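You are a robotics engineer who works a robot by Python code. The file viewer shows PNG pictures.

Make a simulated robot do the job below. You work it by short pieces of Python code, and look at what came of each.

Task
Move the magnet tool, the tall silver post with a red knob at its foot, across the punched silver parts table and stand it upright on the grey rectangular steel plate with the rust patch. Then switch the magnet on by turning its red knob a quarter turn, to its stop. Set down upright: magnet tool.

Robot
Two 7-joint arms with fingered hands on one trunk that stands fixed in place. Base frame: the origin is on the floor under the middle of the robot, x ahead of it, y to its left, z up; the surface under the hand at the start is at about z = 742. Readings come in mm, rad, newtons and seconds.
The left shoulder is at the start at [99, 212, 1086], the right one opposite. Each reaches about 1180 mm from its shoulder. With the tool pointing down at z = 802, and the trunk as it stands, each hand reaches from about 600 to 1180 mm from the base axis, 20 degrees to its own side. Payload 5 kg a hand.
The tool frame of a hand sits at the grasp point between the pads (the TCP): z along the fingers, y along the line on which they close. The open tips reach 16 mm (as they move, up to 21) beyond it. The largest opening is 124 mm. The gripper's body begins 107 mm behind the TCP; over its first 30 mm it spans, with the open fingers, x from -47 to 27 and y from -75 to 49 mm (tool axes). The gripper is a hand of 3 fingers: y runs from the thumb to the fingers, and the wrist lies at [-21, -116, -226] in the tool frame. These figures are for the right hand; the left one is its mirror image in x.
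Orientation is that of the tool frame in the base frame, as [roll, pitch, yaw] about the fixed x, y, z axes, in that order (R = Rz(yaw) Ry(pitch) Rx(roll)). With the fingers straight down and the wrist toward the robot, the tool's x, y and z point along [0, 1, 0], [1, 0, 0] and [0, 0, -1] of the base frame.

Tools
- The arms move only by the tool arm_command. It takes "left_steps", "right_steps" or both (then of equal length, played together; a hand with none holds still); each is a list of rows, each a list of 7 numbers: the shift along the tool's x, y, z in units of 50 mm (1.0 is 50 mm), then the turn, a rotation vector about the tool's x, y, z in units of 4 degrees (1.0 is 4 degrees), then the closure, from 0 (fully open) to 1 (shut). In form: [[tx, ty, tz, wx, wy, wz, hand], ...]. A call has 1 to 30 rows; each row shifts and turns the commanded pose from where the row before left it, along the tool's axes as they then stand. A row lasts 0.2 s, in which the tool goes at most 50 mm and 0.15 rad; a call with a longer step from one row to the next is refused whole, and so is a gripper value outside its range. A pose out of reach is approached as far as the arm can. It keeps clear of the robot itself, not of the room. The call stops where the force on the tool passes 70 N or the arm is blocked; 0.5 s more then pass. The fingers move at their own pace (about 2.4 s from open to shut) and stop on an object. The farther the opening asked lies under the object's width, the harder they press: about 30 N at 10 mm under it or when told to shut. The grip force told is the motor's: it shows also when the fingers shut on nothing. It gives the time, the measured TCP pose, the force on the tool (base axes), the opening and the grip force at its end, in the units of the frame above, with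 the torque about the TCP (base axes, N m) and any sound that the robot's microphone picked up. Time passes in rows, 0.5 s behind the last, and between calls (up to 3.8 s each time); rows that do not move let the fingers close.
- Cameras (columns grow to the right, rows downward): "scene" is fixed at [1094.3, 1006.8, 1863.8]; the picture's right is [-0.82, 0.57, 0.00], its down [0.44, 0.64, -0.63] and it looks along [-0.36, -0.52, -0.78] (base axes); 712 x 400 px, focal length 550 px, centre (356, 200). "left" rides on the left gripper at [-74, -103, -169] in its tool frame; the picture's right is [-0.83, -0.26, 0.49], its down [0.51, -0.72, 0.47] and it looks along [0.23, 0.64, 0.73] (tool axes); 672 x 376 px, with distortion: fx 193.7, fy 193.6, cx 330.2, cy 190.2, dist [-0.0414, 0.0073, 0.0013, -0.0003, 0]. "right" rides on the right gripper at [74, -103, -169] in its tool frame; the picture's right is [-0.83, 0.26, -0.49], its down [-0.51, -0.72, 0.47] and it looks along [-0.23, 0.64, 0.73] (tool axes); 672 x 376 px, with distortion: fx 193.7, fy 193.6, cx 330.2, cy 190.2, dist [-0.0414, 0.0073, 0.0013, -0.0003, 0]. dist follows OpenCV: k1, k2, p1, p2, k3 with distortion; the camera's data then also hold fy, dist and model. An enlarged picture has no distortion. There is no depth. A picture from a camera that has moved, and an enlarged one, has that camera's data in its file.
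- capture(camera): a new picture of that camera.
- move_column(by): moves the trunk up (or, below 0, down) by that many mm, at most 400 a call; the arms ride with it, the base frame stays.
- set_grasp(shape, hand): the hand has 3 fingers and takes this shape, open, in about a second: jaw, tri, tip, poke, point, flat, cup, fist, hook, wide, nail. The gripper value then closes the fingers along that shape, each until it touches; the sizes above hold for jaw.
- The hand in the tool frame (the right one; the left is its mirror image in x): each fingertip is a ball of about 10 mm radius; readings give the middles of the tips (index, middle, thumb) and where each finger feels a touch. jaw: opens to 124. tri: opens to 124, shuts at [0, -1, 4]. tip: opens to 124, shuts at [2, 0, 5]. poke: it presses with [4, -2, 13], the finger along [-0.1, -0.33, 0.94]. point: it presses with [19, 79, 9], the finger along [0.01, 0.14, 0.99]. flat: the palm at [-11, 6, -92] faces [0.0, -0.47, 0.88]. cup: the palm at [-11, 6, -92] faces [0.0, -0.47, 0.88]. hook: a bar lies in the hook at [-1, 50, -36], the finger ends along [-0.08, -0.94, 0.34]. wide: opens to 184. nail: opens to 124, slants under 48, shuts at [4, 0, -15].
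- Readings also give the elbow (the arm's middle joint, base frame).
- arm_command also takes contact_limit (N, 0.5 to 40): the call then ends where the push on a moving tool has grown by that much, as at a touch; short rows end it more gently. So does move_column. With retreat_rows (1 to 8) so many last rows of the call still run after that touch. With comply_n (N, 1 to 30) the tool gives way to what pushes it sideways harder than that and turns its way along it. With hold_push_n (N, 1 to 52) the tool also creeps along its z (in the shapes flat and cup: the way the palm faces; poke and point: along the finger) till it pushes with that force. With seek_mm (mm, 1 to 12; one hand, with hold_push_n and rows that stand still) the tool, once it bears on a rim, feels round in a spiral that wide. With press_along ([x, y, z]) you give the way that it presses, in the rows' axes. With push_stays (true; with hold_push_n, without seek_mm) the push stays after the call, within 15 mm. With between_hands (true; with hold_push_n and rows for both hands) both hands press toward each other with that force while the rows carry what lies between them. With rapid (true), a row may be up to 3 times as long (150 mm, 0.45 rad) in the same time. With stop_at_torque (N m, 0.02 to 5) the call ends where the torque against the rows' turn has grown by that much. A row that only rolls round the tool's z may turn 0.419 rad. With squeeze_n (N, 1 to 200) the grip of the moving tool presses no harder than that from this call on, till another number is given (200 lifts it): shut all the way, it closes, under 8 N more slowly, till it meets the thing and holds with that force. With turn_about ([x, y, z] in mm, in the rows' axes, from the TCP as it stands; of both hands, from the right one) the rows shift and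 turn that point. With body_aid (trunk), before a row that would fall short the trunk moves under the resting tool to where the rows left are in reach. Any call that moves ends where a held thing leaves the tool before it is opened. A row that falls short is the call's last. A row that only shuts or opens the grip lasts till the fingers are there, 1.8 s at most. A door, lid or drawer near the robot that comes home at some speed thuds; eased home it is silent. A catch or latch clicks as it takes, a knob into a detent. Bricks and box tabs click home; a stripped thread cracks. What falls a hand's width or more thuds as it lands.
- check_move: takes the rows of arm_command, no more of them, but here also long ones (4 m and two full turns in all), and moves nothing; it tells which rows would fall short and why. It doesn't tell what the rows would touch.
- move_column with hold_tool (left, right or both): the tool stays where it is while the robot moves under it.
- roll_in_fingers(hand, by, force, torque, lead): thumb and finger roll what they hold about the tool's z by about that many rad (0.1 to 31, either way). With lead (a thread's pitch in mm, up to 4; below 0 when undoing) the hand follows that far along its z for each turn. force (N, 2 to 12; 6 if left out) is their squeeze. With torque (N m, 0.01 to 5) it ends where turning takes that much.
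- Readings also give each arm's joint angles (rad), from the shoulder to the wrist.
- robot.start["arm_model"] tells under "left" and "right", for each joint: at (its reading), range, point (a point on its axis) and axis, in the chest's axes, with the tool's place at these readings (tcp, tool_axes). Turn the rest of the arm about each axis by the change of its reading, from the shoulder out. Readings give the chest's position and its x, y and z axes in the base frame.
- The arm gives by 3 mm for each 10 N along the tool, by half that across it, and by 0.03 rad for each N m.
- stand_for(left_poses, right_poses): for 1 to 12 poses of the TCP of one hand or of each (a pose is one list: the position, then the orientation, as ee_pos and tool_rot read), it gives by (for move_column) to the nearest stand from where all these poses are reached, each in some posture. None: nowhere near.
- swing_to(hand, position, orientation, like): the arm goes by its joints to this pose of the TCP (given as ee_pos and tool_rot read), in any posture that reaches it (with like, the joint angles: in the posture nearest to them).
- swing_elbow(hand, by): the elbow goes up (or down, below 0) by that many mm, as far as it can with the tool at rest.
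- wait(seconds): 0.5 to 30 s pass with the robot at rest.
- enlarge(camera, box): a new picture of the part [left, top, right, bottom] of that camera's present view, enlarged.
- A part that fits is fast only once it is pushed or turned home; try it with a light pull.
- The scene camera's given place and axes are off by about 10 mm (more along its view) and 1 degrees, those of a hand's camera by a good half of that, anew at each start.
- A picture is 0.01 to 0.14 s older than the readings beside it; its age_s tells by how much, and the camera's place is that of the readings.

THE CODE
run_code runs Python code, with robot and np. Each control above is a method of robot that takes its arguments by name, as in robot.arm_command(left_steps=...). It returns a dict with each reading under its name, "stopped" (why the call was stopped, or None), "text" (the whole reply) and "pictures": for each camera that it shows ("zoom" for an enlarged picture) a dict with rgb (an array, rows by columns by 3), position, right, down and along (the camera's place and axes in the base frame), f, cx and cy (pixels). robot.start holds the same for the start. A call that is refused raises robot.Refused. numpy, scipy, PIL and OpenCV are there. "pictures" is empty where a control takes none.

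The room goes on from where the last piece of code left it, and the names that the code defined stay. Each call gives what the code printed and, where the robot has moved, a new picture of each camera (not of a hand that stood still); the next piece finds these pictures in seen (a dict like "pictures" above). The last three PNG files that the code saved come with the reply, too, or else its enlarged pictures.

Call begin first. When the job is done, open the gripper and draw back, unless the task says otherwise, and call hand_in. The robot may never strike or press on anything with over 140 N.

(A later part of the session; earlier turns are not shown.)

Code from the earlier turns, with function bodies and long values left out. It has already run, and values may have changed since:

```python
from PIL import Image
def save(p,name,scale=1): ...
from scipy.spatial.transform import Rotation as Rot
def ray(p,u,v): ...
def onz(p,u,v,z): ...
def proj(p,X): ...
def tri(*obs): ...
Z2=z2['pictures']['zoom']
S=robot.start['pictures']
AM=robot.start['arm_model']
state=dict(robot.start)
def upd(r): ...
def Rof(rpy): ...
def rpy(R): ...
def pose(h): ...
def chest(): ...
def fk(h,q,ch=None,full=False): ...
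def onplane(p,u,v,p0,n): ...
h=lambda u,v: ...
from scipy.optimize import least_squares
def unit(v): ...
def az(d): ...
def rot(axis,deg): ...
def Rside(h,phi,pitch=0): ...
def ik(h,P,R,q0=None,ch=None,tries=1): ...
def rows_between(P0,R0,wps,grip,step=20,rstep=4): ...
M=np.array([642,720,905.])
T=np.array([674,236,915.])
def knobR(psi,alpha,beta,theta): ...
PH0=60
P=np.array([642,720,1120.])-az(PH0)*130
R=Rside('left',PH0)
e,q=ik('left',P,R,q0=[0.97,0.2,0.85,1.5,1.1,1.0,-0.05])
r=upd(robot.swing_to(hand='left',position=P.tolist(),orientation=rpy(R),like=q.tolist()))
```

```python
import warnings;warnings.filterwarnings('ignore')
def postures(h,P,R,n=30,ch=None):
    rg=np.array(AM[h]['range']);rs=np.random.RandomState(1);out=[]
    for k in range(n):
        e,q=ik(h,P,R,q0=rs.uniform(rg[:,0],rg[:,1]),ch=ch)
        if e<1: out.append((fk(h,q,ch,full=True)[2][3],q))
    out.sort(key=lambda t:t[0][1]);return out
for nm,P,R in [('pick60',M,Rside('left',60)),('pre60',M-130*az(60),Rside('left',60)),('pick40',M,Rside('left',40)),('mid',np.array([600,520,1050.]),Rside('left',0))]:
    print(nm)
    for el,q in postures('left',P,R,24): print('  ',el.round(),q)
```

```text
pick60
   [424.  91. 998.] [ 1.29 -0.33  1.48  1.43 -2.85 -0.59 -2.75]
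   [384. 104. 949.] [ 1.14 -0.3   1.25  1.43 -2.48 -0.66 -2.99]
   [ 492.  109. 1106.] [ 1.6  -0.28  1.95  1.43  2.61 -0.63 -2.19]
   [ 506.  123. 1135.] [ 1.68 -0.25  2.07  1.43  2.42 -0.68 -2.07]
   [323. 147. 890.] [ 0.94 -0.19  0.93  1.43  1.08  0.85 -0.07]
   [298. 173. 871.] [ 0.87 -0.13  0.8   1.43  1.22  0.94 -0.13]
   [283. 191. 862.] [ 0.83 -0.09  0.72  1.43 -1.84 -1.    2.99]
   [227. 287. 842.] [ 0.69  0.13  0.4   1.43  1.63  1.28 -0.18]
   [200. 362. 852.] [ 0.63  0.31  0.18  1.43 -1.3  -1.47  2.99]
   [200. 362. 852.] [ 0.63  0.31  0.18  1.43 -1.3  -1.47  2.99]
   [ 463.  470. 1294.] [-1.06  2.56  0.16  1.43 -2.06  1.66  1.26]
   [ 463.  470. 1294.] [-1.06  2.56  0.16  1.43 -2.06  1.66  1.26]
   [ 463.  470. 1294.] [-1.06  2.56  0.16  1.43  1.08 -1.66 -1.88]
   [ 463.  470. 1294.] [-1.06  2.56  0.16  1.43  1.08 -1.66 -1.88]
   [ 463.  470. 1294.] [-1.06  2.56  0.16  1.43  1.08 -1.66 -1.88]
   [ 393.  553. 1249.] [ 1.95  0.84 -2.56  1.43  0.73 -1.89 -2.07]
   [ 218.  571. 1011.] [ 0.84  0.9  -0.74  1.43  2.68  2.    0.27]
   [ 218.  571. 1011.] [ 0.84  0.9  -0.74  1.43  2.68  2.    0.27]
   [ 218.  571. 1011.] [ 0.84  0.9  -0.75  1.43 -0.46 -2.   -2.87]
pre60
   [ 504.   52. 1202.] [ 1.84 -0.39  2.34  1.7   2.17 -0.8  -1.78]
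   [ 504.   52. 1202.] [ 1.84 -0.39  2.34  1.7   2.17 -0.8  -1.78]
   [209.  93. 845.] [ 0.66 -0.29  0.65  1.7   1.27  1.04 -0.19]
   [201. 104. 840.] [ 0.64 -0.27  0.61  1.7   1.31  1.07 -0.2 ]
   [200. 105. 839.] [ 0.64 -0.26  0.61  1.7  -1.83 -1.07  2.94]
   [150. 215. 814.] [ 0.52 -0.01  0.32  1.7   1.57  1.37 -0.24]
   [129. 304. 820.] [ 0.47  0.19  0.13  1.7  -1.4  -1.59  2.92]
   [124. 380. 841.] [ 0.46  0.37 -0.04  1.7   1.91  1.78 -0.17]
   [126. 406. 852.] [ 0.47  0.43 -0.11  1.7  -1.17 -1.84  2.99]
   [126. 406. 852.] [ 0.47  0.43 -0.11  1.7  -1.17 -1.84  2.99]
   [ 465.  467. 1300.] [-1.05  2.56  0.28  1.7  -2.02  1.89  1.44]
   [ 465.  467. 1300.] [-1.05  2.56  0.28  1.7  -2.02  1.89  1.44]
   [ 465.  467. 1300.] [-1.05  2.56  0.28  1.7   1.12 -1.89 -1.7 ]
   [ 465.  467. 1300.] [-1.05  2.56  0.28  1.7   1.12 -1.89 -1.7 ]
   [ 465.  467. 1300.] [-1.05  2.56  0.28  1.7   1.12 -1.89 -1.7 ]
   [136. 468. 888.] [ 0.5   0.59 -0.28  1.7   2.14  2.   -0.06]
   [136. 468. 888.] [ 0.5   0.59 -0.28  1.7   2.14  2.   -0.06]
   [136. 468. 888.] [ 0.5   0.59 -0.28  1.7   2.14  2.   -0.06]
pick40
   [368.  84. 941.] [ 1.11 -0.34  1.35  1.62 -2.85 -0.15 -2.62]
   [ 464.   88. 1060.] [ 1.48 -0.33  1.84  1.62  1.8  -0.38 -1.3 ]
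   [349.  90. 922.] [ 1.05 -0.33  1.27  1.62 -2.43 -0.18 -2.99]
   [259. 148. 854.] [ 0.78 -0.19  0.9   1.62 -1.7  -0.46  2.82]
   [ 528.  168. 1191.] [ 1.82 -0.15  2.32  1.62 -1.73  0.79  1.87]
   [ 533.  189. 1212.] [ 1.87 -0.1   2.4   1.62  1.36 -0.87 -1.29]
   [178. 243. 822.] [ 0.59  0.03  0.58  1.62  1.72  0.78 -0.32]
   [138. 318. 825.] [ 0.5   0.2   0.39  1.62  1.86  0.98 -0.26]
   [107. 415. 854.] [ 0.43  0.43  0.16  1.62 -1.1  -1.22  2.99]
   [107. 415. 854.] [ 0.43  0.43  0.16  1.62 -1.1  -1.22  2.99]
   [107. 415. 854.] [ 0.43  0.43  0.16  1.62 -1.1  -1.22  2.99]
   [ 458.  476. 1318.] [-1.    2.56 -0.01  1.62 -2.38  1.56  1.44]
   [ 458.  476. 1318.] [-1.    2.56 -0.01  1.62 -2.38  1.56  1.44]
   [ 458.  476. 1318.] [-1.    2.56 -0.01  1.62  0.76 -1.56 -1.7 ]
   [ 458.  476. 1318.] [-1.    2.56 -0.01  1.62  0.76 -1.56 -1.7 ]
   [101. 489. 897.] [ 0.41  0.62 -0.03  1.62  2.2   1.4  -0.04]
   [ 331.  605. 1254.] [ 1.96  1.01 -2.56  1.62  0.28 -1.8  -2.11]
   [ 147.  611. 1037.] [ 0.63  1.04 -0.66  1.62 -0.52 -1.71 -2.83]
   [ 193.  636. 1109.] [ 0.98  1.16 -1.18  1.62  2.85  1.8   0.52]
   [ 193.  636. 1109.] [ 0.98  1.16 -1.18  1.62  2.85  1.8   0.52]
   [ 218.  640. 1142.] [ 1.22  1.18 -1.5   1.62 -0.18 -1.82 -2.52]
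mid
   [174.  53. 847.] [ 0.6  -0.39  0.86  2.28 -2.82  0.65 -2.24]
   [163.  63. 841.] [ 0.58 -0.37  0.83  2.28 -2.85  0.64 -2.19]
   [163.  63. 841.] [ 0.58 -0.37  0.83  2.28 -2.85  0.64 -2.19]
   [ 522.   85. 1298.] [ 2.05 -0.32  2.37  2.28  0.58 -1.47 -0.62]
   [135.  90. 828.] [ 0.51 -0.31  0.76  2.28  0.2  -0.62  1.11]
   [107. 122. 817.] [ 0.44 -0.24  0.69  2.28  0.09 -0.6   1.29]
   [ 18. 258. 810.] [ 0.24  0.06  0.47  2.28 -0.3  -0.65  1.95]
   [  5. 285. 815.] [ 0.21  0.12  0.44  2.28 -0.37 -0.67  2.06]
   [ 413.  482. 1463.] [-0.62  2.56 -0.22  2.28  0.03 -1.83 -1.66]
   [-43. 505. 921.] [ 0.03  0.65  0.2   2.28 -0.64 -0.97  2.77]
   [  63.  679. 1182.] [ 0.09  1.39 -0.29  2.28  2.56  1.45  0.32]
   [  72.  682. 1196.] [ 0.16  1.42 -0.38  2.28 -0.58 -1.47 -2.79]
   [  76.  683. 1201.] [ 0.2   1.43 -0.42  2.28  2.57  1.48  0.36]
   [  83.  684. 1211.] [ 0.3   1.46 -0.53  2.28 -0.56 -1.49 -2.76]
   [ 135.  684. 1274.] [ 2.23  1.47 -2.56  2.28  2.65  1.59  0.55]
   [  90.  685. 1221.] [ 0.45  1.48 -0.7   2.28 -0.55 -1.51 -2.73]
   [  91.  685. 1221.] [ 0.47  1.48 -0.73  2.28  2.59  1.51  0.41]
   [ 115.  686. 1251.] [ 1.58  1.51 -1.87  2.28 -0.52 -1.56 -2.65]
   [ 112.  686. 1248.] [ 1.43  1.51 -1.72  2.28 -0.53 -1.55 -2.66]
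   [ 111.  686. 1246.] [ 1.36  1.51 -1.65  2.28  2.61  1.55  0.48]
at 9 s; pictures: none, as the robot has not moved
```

```python
P=np.array([640,470,1100.]);R=Rside('left',-15)
e,q=ik('left',P,R,q0=[0.4,0.0,0.55,2.2,0.3,-0.6,1.1]);print(e,q,fk('left',q,full=True)[2][3])
r=upd(robot.swing_to(hand='left',position=P.tolist(),orientation=rpy(R),like=q.tolist()));print(r['text'])
```

```text
0.0004082547777508391 [ 0.46 -0.08  0.61  2.3   0.32 -0.78  1.24] [118.81 194.49 809.76]
t: 14.0
left_ee_pos: [639.8, 470.7, 1100.7]
left_tool_rot: [3.106, 1.566, 2.838]
left_force: [0.7, 0.5, -0.4]
left_torque: [-0.01, 0.03, 0.0]
left_opening: 123.9
left_grasp_force: 0.1
left_shape: jaw
left_fingertips: [[-8.5, 70.9, 2.9], [16.1, 72.0, 4.6], [-0.1, -72.3, 1.2]]
left_joint angles: [-0.014, 1.445, -0.084, 2.297, 2.592, 1.162, 0.302]
left_elbow: [66.0, 686.8, 1217.4]
right_ee_pos: [830.6, 51.5, 1270.9]
right_tool_rot: [3.139, 0.001, 1.572]
right_force: [0.2, -0.4, -0.4]
right_torque: [0.01, 0.01, -0.01]
right_opening: 123.8
right_grasp_force: 0.1
right_shape: jaw
right_fingertips: [[9.6, 70.8, 4.4], [-16.1, 72.9, 5.0], [0.1, -71.7, 2.2]]
right_joint angles: [1.691, 0.07, -0.641, 1.477, 0.452, -1.955, 0.684]
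right_elbow: [527.3, -223.4, 1187.8]
trunk travel left (down, up): [-475.0, 88.0]
chest position: [39.6, 0.3, 1295.5]
chest axes: [[0.9229, 0.0, -0.3849], [0.0, 1.0, 0.0001], [0.3849, -0.0001, 0.9229]]
at 14 s; pictures: scene, left
```

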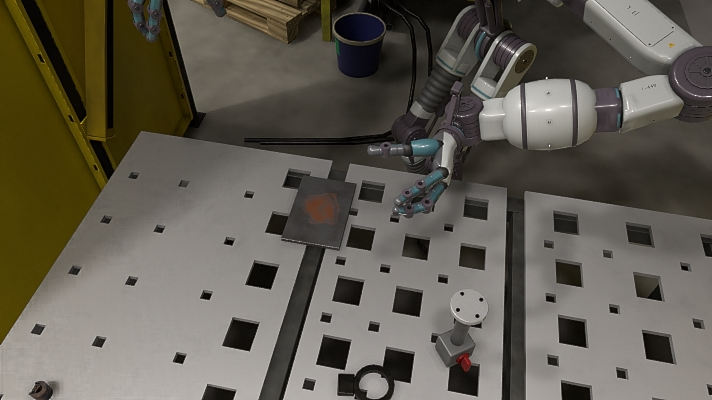

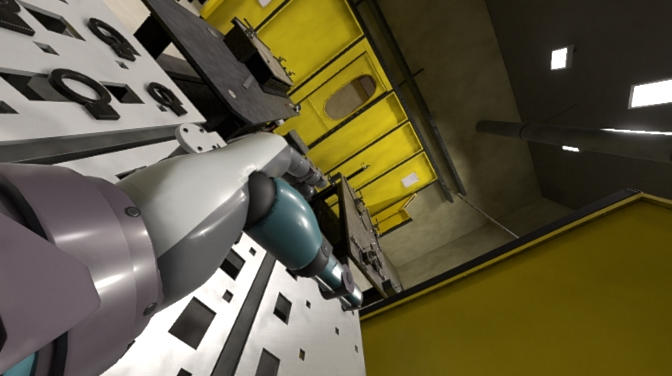

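```python
def chk(h,wps,step=150,rstep=20):
    P,R=pose(h);rows=rows_between(P,R,wps,0,step,rstep)
    r=robot.check_move(**{h+'_steps':rows});return r,rows
for ph0,ph1 in [(60,-100),(45,-100),(30,-100)]:
    wps=[(M-130*az(ph0)+[0,0,150],Rside('left',ph0)),(M-130*az(ph0),Rside('left',ph0)),(M,Rside('left',ph0)),(M+[0,0,60],Rside('left',ph0)),(T+[0,0,50],Rside('left',ph1)),(T,Rside('left',ph1))]
    r,rows=chk('left',wps);print(ph0,ph1,len(rows),r['text'])
print(r.keys())
```

```text
60 -100 17 every row is in reach
left fingertips at the last pose, as now bent (base frame): [[746.0, 219.0, 924.0], [747.0, 218.0, 899.0], [605.0, 245.0, 915.0]]
45 -100 16 every row is in reach
left fingertips at the last pose, as now bent (base frame): [[746.0, 219.0, 924.0], [747.0, 218.0, 899.0], [605.0, 245.0, 915.0]]
30 -100 14 every row is in reach
left fingertips at the last pose, as now bent (base frame): [[746.0, 219.0, 924.0], [747.0, 218.0, 899.0], [605.0, 245.0, 914.0]]
dict_keys(['stopped', 'text', 'every row is in reach', 'left fingertips at the last pose, as now bent (base frame)', 'pictures'])
at 14 s; pictures: scene
```

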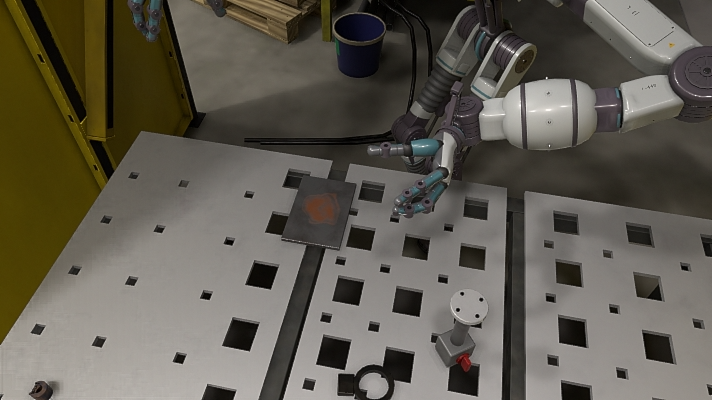

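```python
grip={'left':0,'right':0}
def brief(h,r=None):
    P,R=pose(h)
    print(h,'t',state['t'],'stop',state.get('stopped'),'P',P,'z',R[:,2],'y',R[:,1],'\n   F',state[h+'_force'],'T',state[h+'_torque'],'open',state[h+'_opening'],'gf',state[h+'_grasp_force'],'\n   q',state[h+'_joint angles'],'elbow',state[h+'_elbow'],'chest',state['chest position'])
    if r is not None:
        ex=[l for l in r['text'].split('\n') if not l.startswith(('left_','right_','t:','trunk','chest'))]
        if ex: print('   ',ex)
def go(h,wps,g=None,step=20,rstep=4,still=0,**kw):
    if g is not None: grip[h]=g
    P,R=pose(h);rows=rows_between(P,R,wps,grip[h],step,rstep)+[[0,0,0,0,0,0,grip[h]]]*still
    for i in range(0,len(rows),30):
        r=upd(robot.arm_command(**{h+'_steps':rows[i:i+30]},**kw))
        if r['stopped']: break
    brief(h,r);return r
PH0=50
r=go('left',[(M-130*az(PH0)+[0,0,140],Rside('left',PH0))])
V=[r['pictures']]
```

```text
left t 17.9 stop None P [ 558.2  619.9 1043.8] z [0.64 0.77 0.  ] y [-0.77  0.64 -0.  ] 
   F [0.6, 0.2, -0.6] T [-0.03, -0.03, 0.01] open 123.9 gf 0.0 
   q [0.403, 0.691, -0.101, 2.051, 2.194, 1.895, -0.319] elbow [96.8, 513.3, 915.4] chest [40.6, 0.7, 1292.9]
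    ["left joints allow a turn about the tool's z of: [4.014, -1.745]"]
at 18 s; pictures: scene, left
```

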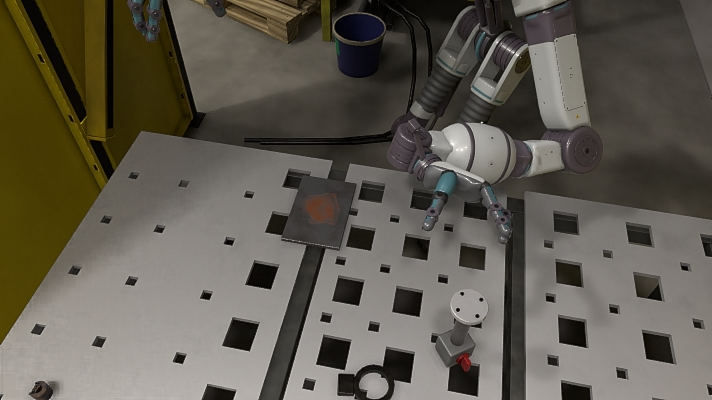

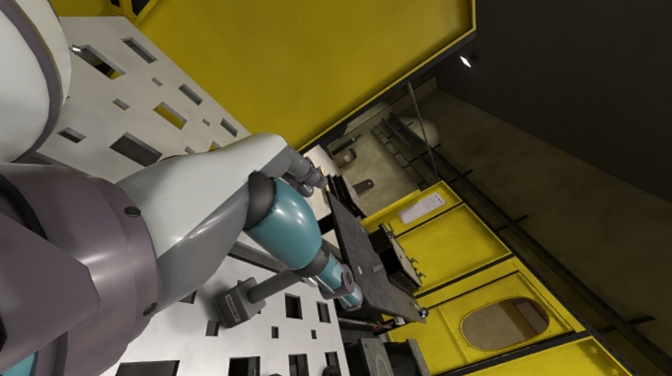

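```python
za=robot.enlarge(camera='left',box=[195,240,345,340])['pictures']['zoom'];save(za,'a.png',2)
r=go('left',[(M-130*az(PH0)+[0,0,10],Rside('left',PH0))],step=15)
V.append(r['pictures'])
print(proj(r['pictures']['left'],[642,720,950]),proj(r['pictures']['left'],[642,720,742]))
```

```text
left t 20.1 stop None P [557.6 620.  916.4] z [0.64 0.77 0.  ] y [-0.77  0.64 -0.  ] 
   F [-0.7, -0.4, 0.2] T [0.03, 0.02, -0.04] open 123.9 gf 0.1 
   q [0.326, 0.452, -0.023, 1.848, 2.011, 1.662, -0.162] elbow [62.7, 421.9, 852.3] chest [40.7, -0.8, 1291.2]
    ["left joints allow a turn about the tool's z of: [4.014, -1.571]"]
Traceback (most recent call last):
  File "code13", line 5, in <module>
    print(proj(r['pictures']['left'],[642,720,950]),proj(r['pictures']['left'],[642,720,742]))
               ~~~~~~~~~~~~~^^^^^^^^
KeyError: 'left'
at 20 s; pictures: scene, left, a.png
```

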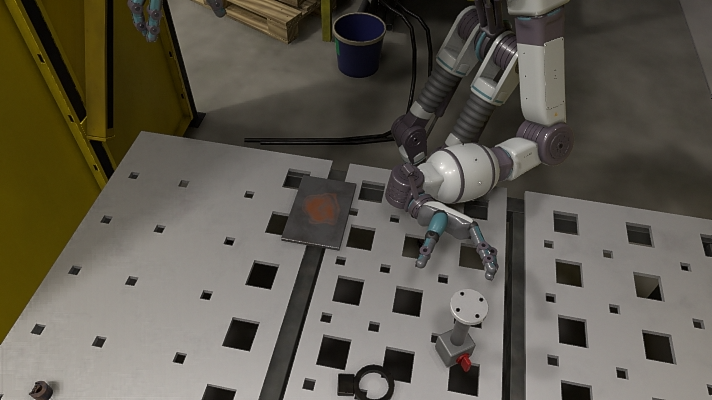

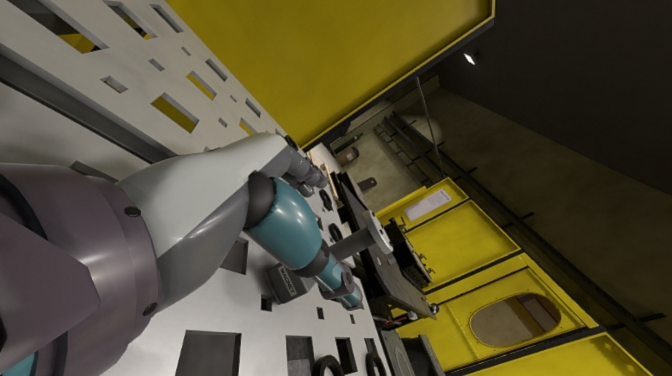

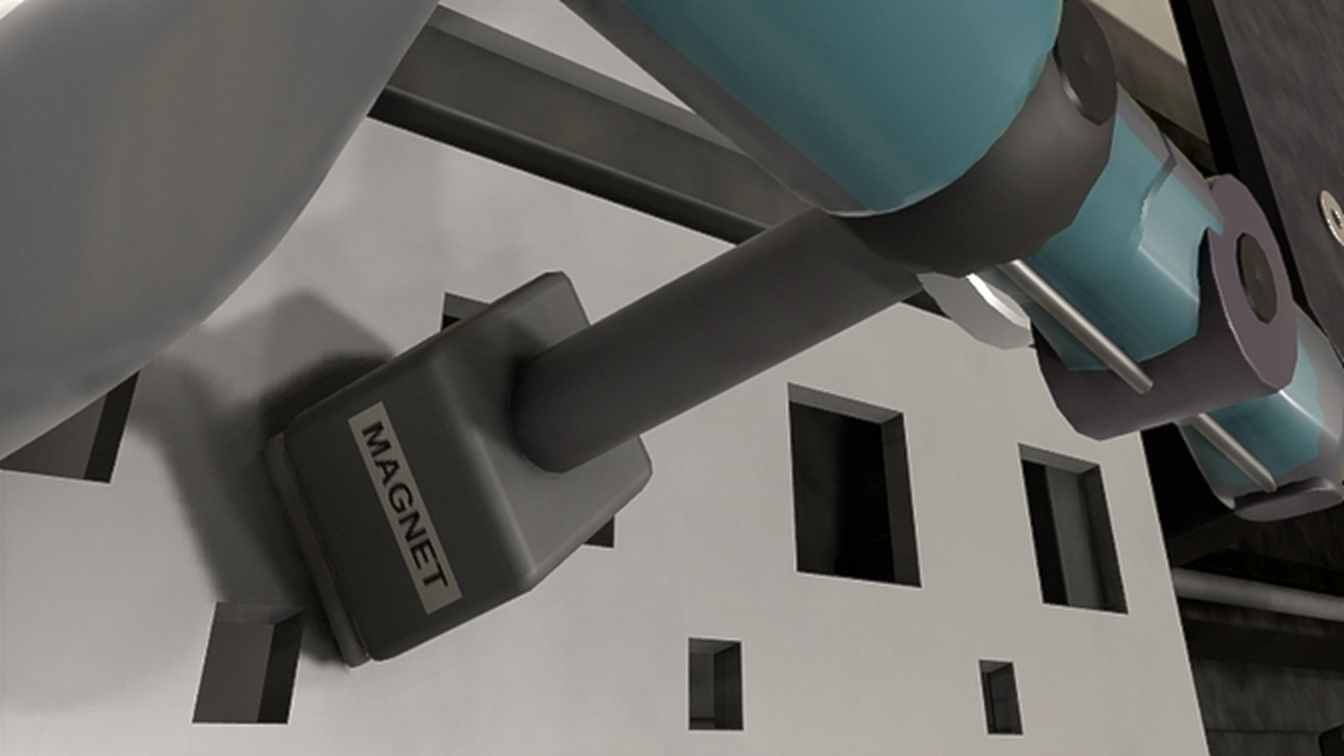

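```python
from PIL import ImageDraw
def zoom(cam,box,name=None,scale=2,marks=None):
    p=robot.enlarge(camera=cam,box=[int(round(b)) for b in box])['pictures']['zoom']
    if name: mark(p,name,scale,marks)
    return p
def mark(p,name,scale=2,marks=None):
    im=Image.fromarray(np.asarray(p['rgb']).astype(np.uint8));im=im.resize((int(im.width*scale),int(im.height*scale)),Image.LANCZOS)
    d=ImageDraw.Draw(im)
    for X in (marks if marks is not None else []):
        X=np.array(X,float)
        if X.ndim==1:
            u,v=(proj(p,X))*scale;d.line([u-6,v,u+6,v],fill=(0,255,0));d.line([u,v-6,u,v+6],fill=(0,255,0))
        else:
            d.line([tuple(proj(p,x)*scale) for x in X],fill=(0,255,0))
    im.save(name)
def tips(h):
    P,R=pose(h);return [P+R@np.array(t) for t in state[h+'_fingertips']]
def circ(c,r,n=(0,0,1)):
    n=unit(n);a=unit(np.cross(n,[0.3,0.5,0.81]));b=np.cross(n,a)
    return np.array([np.array(c)+r*(np.cos(t)*a+np.sin(t)*b) for t in np.linspace(0,2*np.pi,41)])
zb=zoom('left',[250,205,430,315],'b.png',2,tips('left'))
zc=zoom('scene',[390,225,550,335],'c.png',2,tips('left'))
```

```text
at 20 s; pictures: b.png, c.png
```

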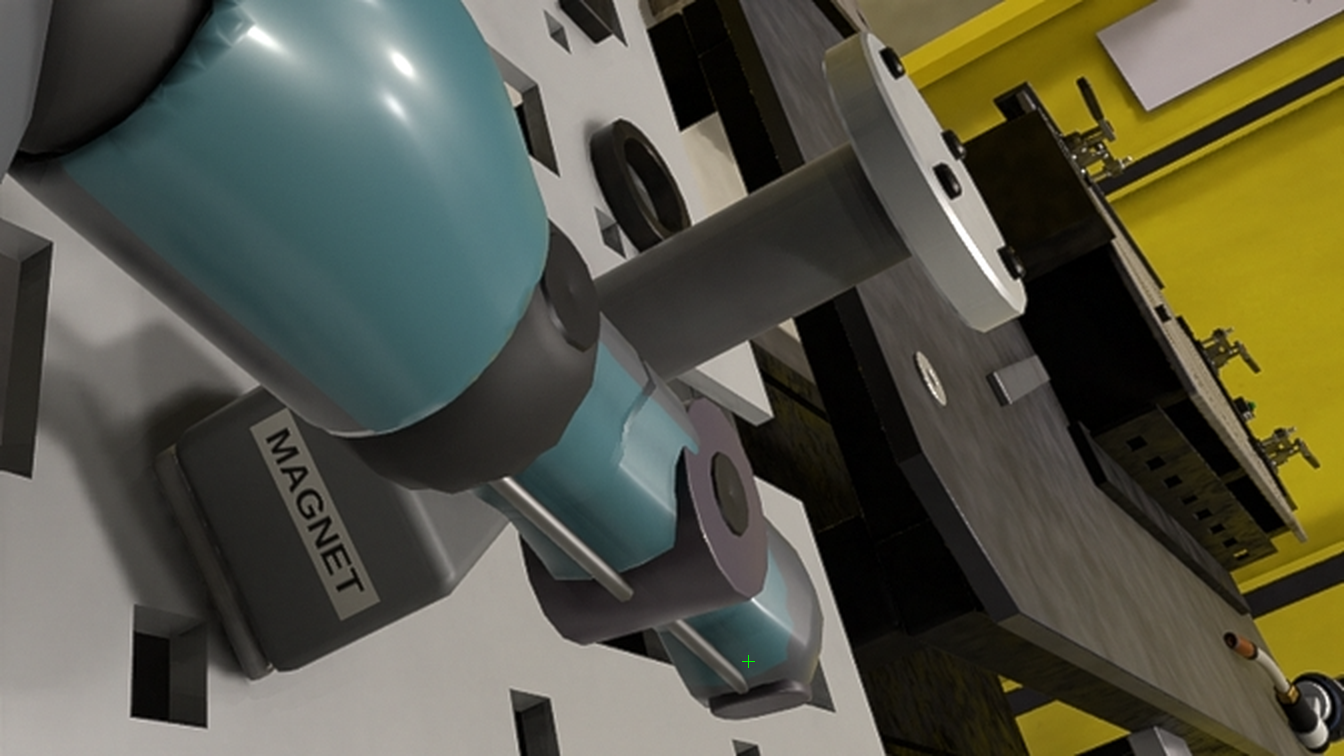

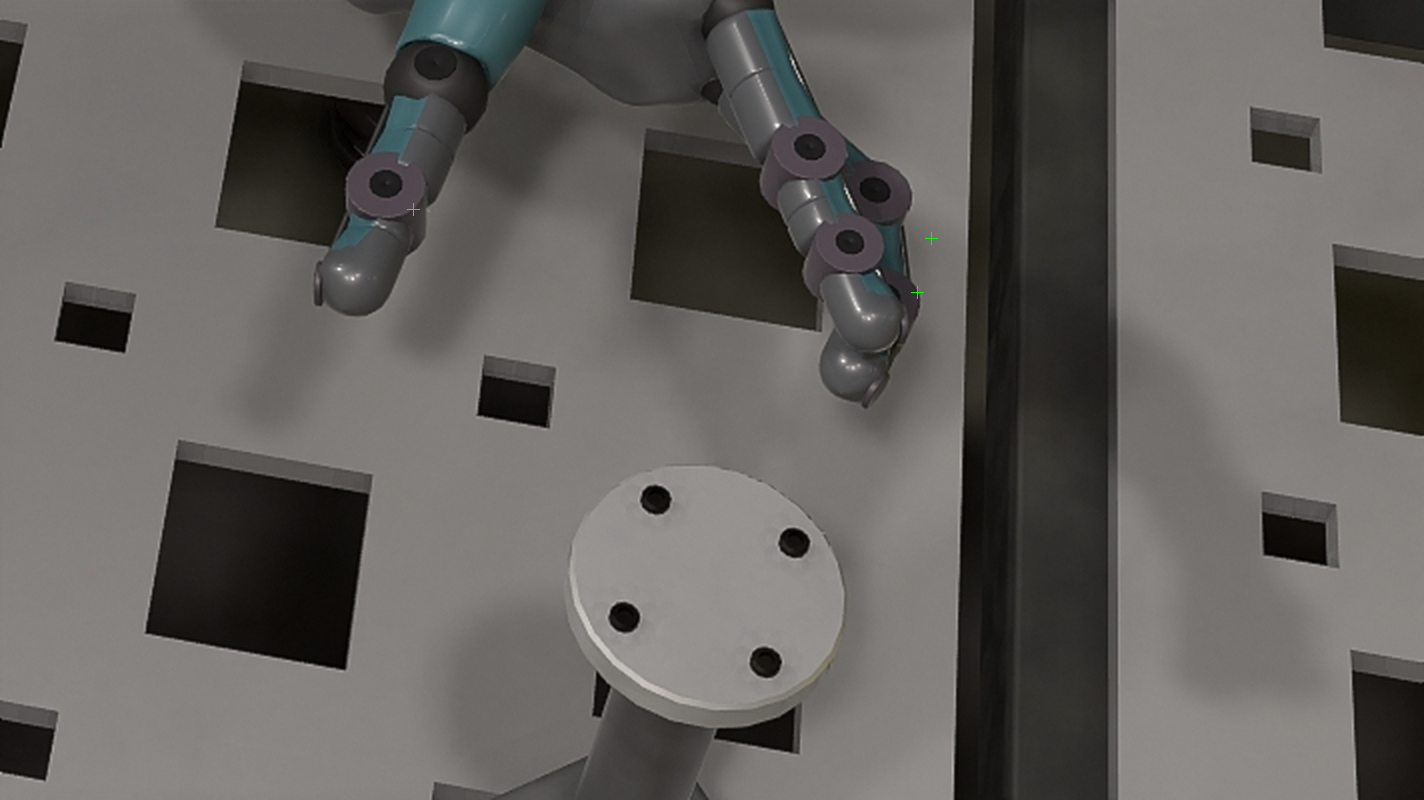

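```python
pa=dict(A1=(789,383),A2=(903,412),A3=(921,587),A4=(797,572),B1=(1019,445),B2=(1100,464),B3=(1128,614),B4=(1042,603),C1=(689,638),C2=(741,641),C3=(743,731),C4=(689,729),D1=(216,602),D3=(289,723),D4=(193,722))
Xa={k:onz(za,u/2,v/2,742) for k,(u,v) in pa.items()}
for k in Xa: print(k,Xa[k])
zd=zoom('scene',[310,290,506,400],'d.png',2,[np.array([Xa[k] for k in g]) for g in (['A1','A2','A3','A4'],['B1','B2','B3','B4'],['C1','C2','C3','C4'],['D1','D4','D3'])])
ze=zoom('left',[150,230,410,376],'e.png',2)
zf=zoom('left',[40,0,300,146],'f.png',2)
```

```text
A1 [697.09 889.31 742.  ]
A2 [747.27 939.94 742.  ]
A3 [792.5  895.28 742.  ]
A4 [741.69 844.18 742.  ]
B1 [ 809.3  1000.32  742.  ]
B2 [ 859.56 1051.95  742.  ]
B3 [ 904.49 1006.79  742.  ]
B4 [853.06 955.47 742.  ]
C1 [719.89 791.19 742.  ]
C2 [736.48 808.08 742.  ]
C3 [753.52 791.14 742.  ]
C4 [736.52 774.65 742.  ]
D1 [608.07 679.87 742.  ]
D3 [641.98 680.53 742.  ]
D4 [625.03 663.53 742.  ]
at 20 s; pictures: d.png, e.png, f.png
```

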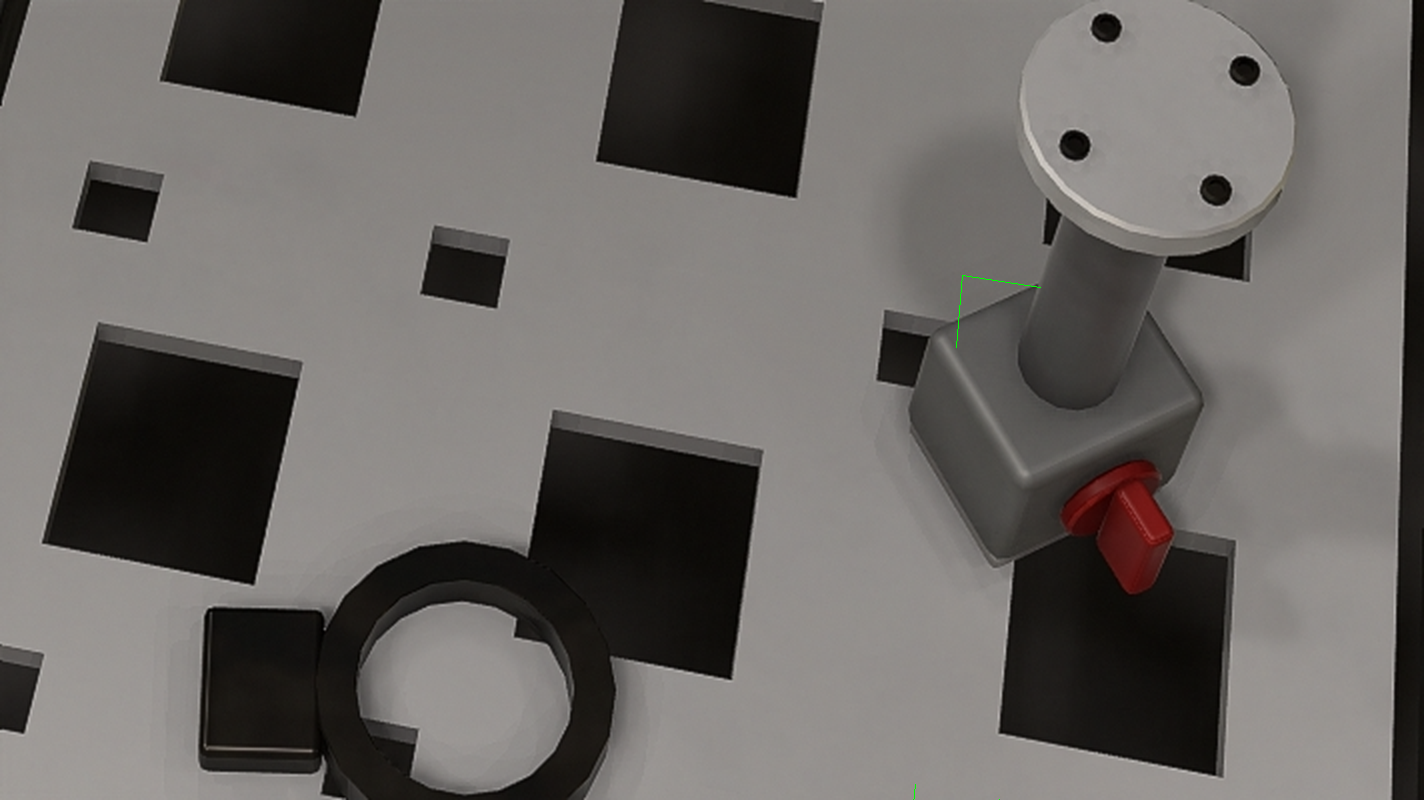

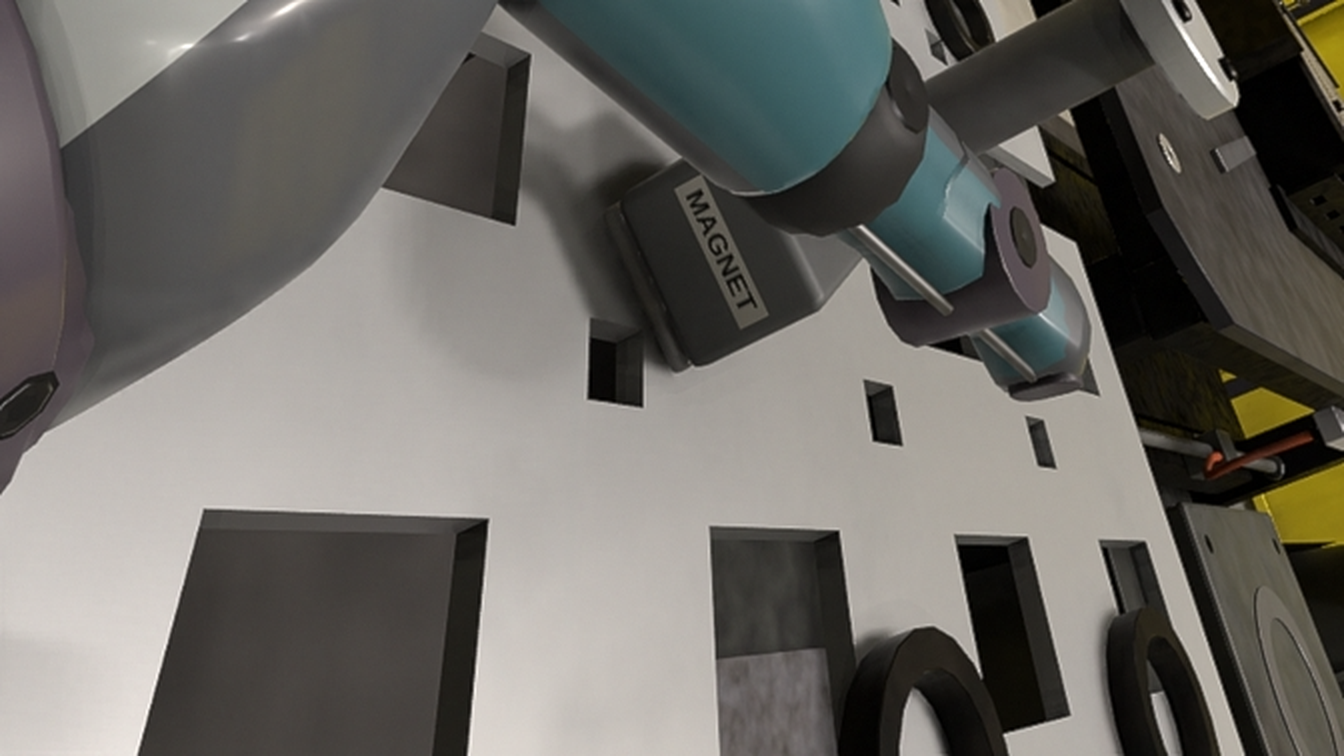

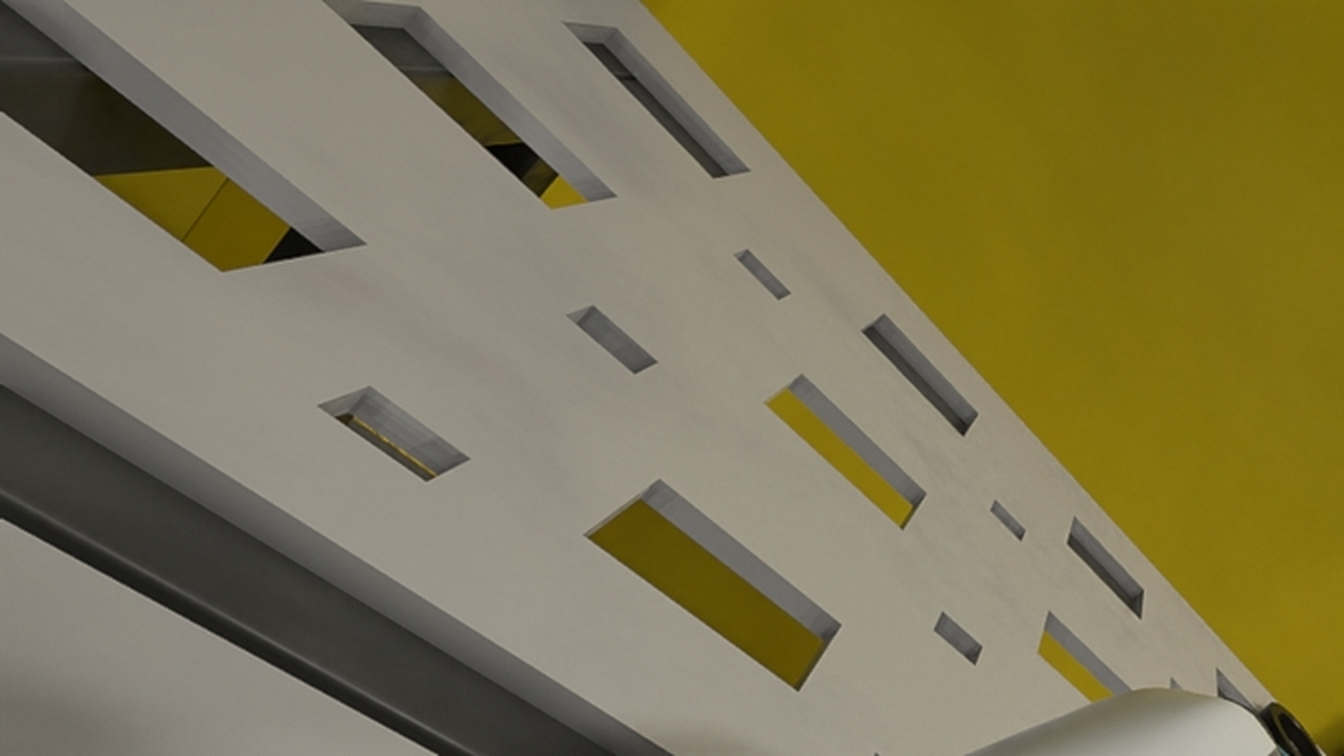

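```python
def corr(p,x):
    # x: small rotation (camera axes, rad) and shift (camera axes, mm)
    Rc=np.column_stack([p['right'],p['down'],p['along']]);U,_,Vt=np.linalg.svd(Rc);Rc=U@Vt
    R2=Rc@Rot.from_rotvec(x[:3]).as_matrix();q=dict(p)
    q['position']=np.array(p['position'])+Rc@x[3:];q['right'],q['down'],q['along']=R2.T;return q
OBS=[] # cam, picture, name, u, v
def add(cam,p,sc,**pts):
    for k,(u,v) in pts.items(): OBS.append((cam,p,k,u/sc,v/sc))
KNOWN={}
tp=tips('left');KNOWN.update(k_i=tp[0],k_m=tp[1],k_t=tp[2])
add('scene',zc,2,k_t=(354,282),k_i=(868,316),k_m=(852,368),b1=(656,498),b2=(794,541),b3=(765,660),b4=(624,615),tE_tr=(372,475),tE_br=(347,669))
add('scene',zd,2,tF_tr=(763,450),tF_br=(732,679),tD_tl=(885,310),tD_bl=(877,380),tG_bl=(1043,243),tG_br=(1249,281))
add('left',ze,2,tE_tr=(204,509),tE_br=(489,519),tF_tr=(710,526),tF_br=(839,531),tD_tr=(590,318),tD_tl=(588,400),tD_bl=(643,407),tG_bl=(514,225),tG_br=(531,54),tC1=(864,379),tC2=(893,385),tC3=(903,446),tC4=(873,441))
add('left',za,2,tD_tr=(216,602),tD_tl=(193,722),tD_bl=(289,723),tG_bl=(111,483),tC1=(689,638),tC2=(741,641),tC3=(743,731),tC4=(689,729))
add('left',zb,2,b2=(897,62),b3=(959,144),b1=(951,179),b4=(1017,261))
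add('scene',Z2,1,p1=(277,56),p2=(470,86),p3=(409,321),p4=(198,284))
add('left',S['left'],2,p1=(1039,202),p2=(1032,296),p3=(820,292),p4=(844,218))
add('right',S['right'],2,p4=(327,514),p3=(73,583))
CAL={c:np.zeros(6) for c in('scene','left','right')}
def bundle(verbose=True):
    global PT,ZT
    names=sorted({o[2] for o in OBS if o[2] not in KNOWN})
    X0=[]
    for k in names:
        ob=[(corr(p,CAL[c]),u,v) for c,p,kk,u,v in OBS if kk==k]
        X0.append(onz(*ob[0],742) if (k[0]=='t' or len(ob)<2) else tri(*ob)[0])
    x0=np.r_[CAL['scene'],CAL['left'],CAL['right'],742,np.ravel(X0)]
    sg=np.r_[[.012]*3,8,8,15,[.007]*3,[4]*3,[.007]*3,[4]*3]
    def f(x,det=False):
        cal=dict(scene=x[:6],left=x[6:12],right=x[12:18]);pt=dict(zip(names,x[19:].reshape(-1,3)));res=[];cache={};D=[]
        for c,p,k,u,v in OBS:
            if id(p) not in cache: cache[id(p)]=corr(p,cal[c])
            q=cache[id(p)];X=KNOWN[k] if k in KNOWN else pt[k];dist=np.linalg.norm(X-q['position'])
            e=(proj(q,X)-[u+.0,v+.0]);mm=dist/q['f']
            s=np.hypot(0.8,(1.2 if k in KNOWN else 0.8 if c!='scene' else 0.2)/mm);res+=list(e/s);D.append((c,k,(e*mm).round(1)))
        if det: return D
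        res+=list(x[:18]/sg);res.append((x[18]-742)/3)
        res+=[(pt[k][2]-x[18])/.3 for k in names if k[0]=='t']
        return np.array(res)
    o=least_squares(f,x0,loss='soft_l1',x_scale=np.r_[sg,np.ones(len(x0)-18)])
    x=o.x;CAL.update(scene=x[:6],left=x[6:12],right=x[12:18]);ZT=x[18];PT=dict(zip(names,x[19:].reshape(-1,3)))
    for c in CAL: print(c,np.degrees(CAL[c][:3]),CAL[c][3:])
    print('table z',ZT,'cost',o.cost)
    if verbose:
        print([d for d in f(x,True) if np.abs(d[2]).max()>1.2])
        for k in names:
            if k[0]!='t':print(k,PT[k])
bundle()
```

```text
scene [ 0.75  0.62 -1.16] [  0.02  -2.81 -10.77]
left [0.39 0.06 0.82] [ -0.65   0.71 -15.06]
right [-0.12 -0.29 -0.06] [-1.7   1.34 -2.47]
table z 740.471375895247 cost 15.905592037598586
[('left', 'p1', array([ 1.5, -5.8])), ('left', 'p2', array([-1.4,  5.9])), ('left', 'p3', array([-2.2,  7.2]))]
b1 [610.68 690.08 956.19]
b2 [589.1  719.88 956.52]
b3 [618.92 741.55 956.56]
b4 [640.66 711.78 956.54]
p1 [623.46  93.92 751.54]
p2 [518.02 198.94 752.59]
p3 [673.22 354.06 753.25]
p4 [777.66 248.17 752.4 ]
at 20 s; pictures: none, as the robot has not moved
```

```python
M=np.array([614.8,715.8,914.])
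r=go('left',[(M-110*az(PH0),Rside('left',PH0)),(M-55*az(PH0),Rside('left',PH0))],step=10)
def cz(cam,X,half,name=None,marks=None,scale=2):
    p=robot.capture(camera=cam)['pictures'][cam];u,v=proj(corr(p,CAL[cam]),X)
    H,W=p['rgb'].shape[:2];hw=half*W/H
    u=np.clip(u,hw,W-hw);v=np.clip(v,half,H-half)
    z=zoom(cam,[u-hw,v-half,u+hw,v+half])
    if name: mark(corr(z,CAL[cam]),name,scale,marks)
    return z
mk=tips('left')+[PT[k] for k in('b1','b2','b3','b4')]
zg=cz('left',M+[0,0,-10],80,'g.png',mk);zh=cz('scene',M,45,'h.png',mk)
```

```text
left t 22.1 stop None P [579.7 672.8 912.3] z [ 0.64  0.77 -0.01] y [-0.77  0.64  0.  ] 
   F [0.3, 0.2, -0.3] T [0.01, 0.01, 0.03] open 123.9 gf 0.0 
   q [0.367, 0.501, 0.014, 1.754, 2.077, 1.595, -0.141] elbow [79.6, 442.4, 867.0] chest [40.8, -0.7, 1291.5]
    ["left joints allow a turn about the tool's z of: [4.014, -1.396]"]
at 22 s; pictures: scene, left, g.png, h.png
```

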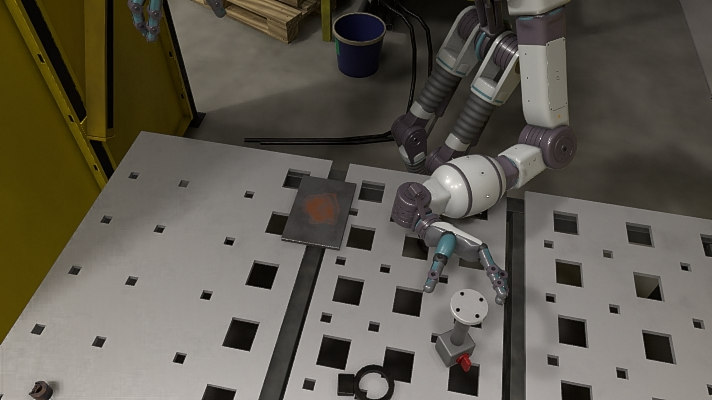

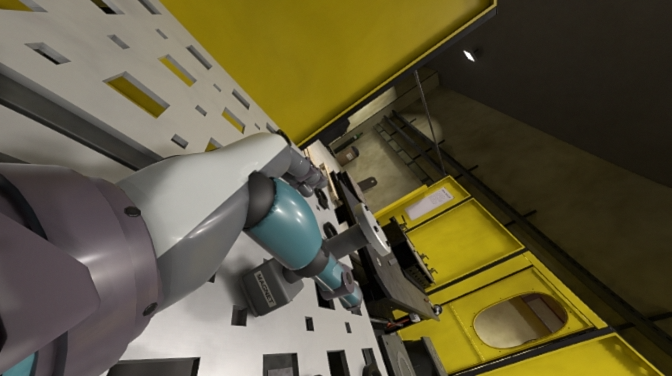

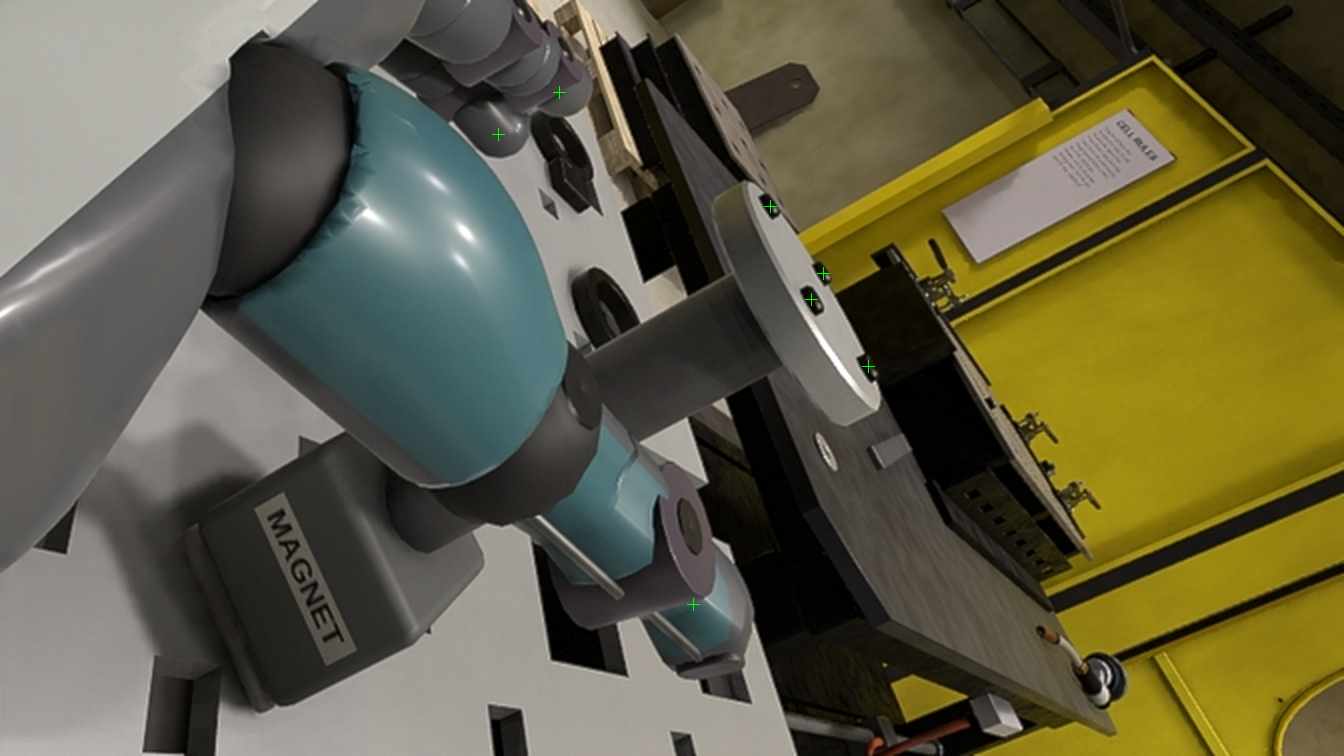

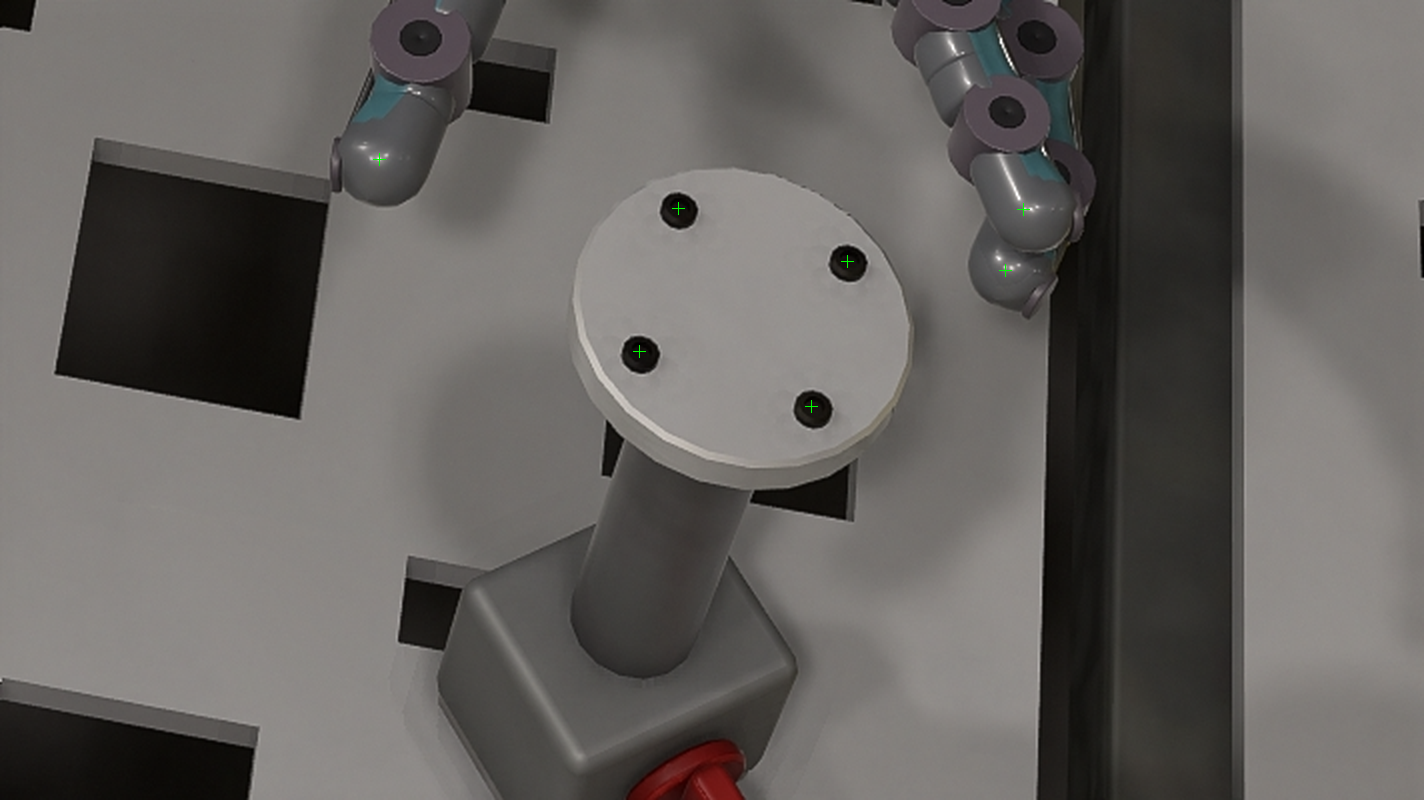

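```python
r=go('left',[(M+2*az(PH0),Rside('left',PH0))],step=8,contact_limit=5)
grip['left']=0.6
r=upd(robot.arm_command(left_steps=[[0,0,0,0,0,0,0.6]]*3));brief('left',r);print(state['left_fingertips'])
P,R=pose('left');print('post in tool',R.T@(M-P))
mk=tips('left')+[PT[k] for k in('b1','b2','b3','b4')]
zg=cz('left',M+[0,0,-10],80,'g.png',mk);zh=cz('scene',M,45,'h.png',mk)
```

```text
left t 24.9 stop None P [616.3 718.5 914.5] z [0.64 0.77 0.  ] y [-0.77  0.64  0.01] 
   F [-0.2, 0.0, -0.2] T [0.01, 0.03, -0.02] open 123.9 gf 0.1 
   q [0.452, 0.531, 0.023, 1.618, 2.103, 1.524, -0.108] elbow [118.5, 453.3, 877.5] chest [41.5, 0.4, 1292.5]
    ["left joints allow a turn about the tool's z of: [4.014, -1.396]"]
left t 27.1 stop None P [616.2 718.2 914.7] z [0.64 0.77 0.  ] y [-0.77  0.64  0.01] 
   F [-0.1, 0.0, 0.4] T [0.0, 0.02, 0.02] open 49.0 gf 0.0 
   q [0.452, 0.531, 0.023, 1.62, 2.103, 1.524, -0.11] elbow [118.5, 453.3, 877.5] chest [41.4, 0.4, 1292.5]
    ["left joints allow a turn about the tool's z of: [4.014, -1.396]"]
[[-8.2, 34.2, 5.2], [15.7, 35.0, 5.3], [-0.1, -36.1, 3.4]]
post in tool [ 0.69 -0.47 -2.74]
at 27 s; pictures: scene, left, g.png, h.png
```

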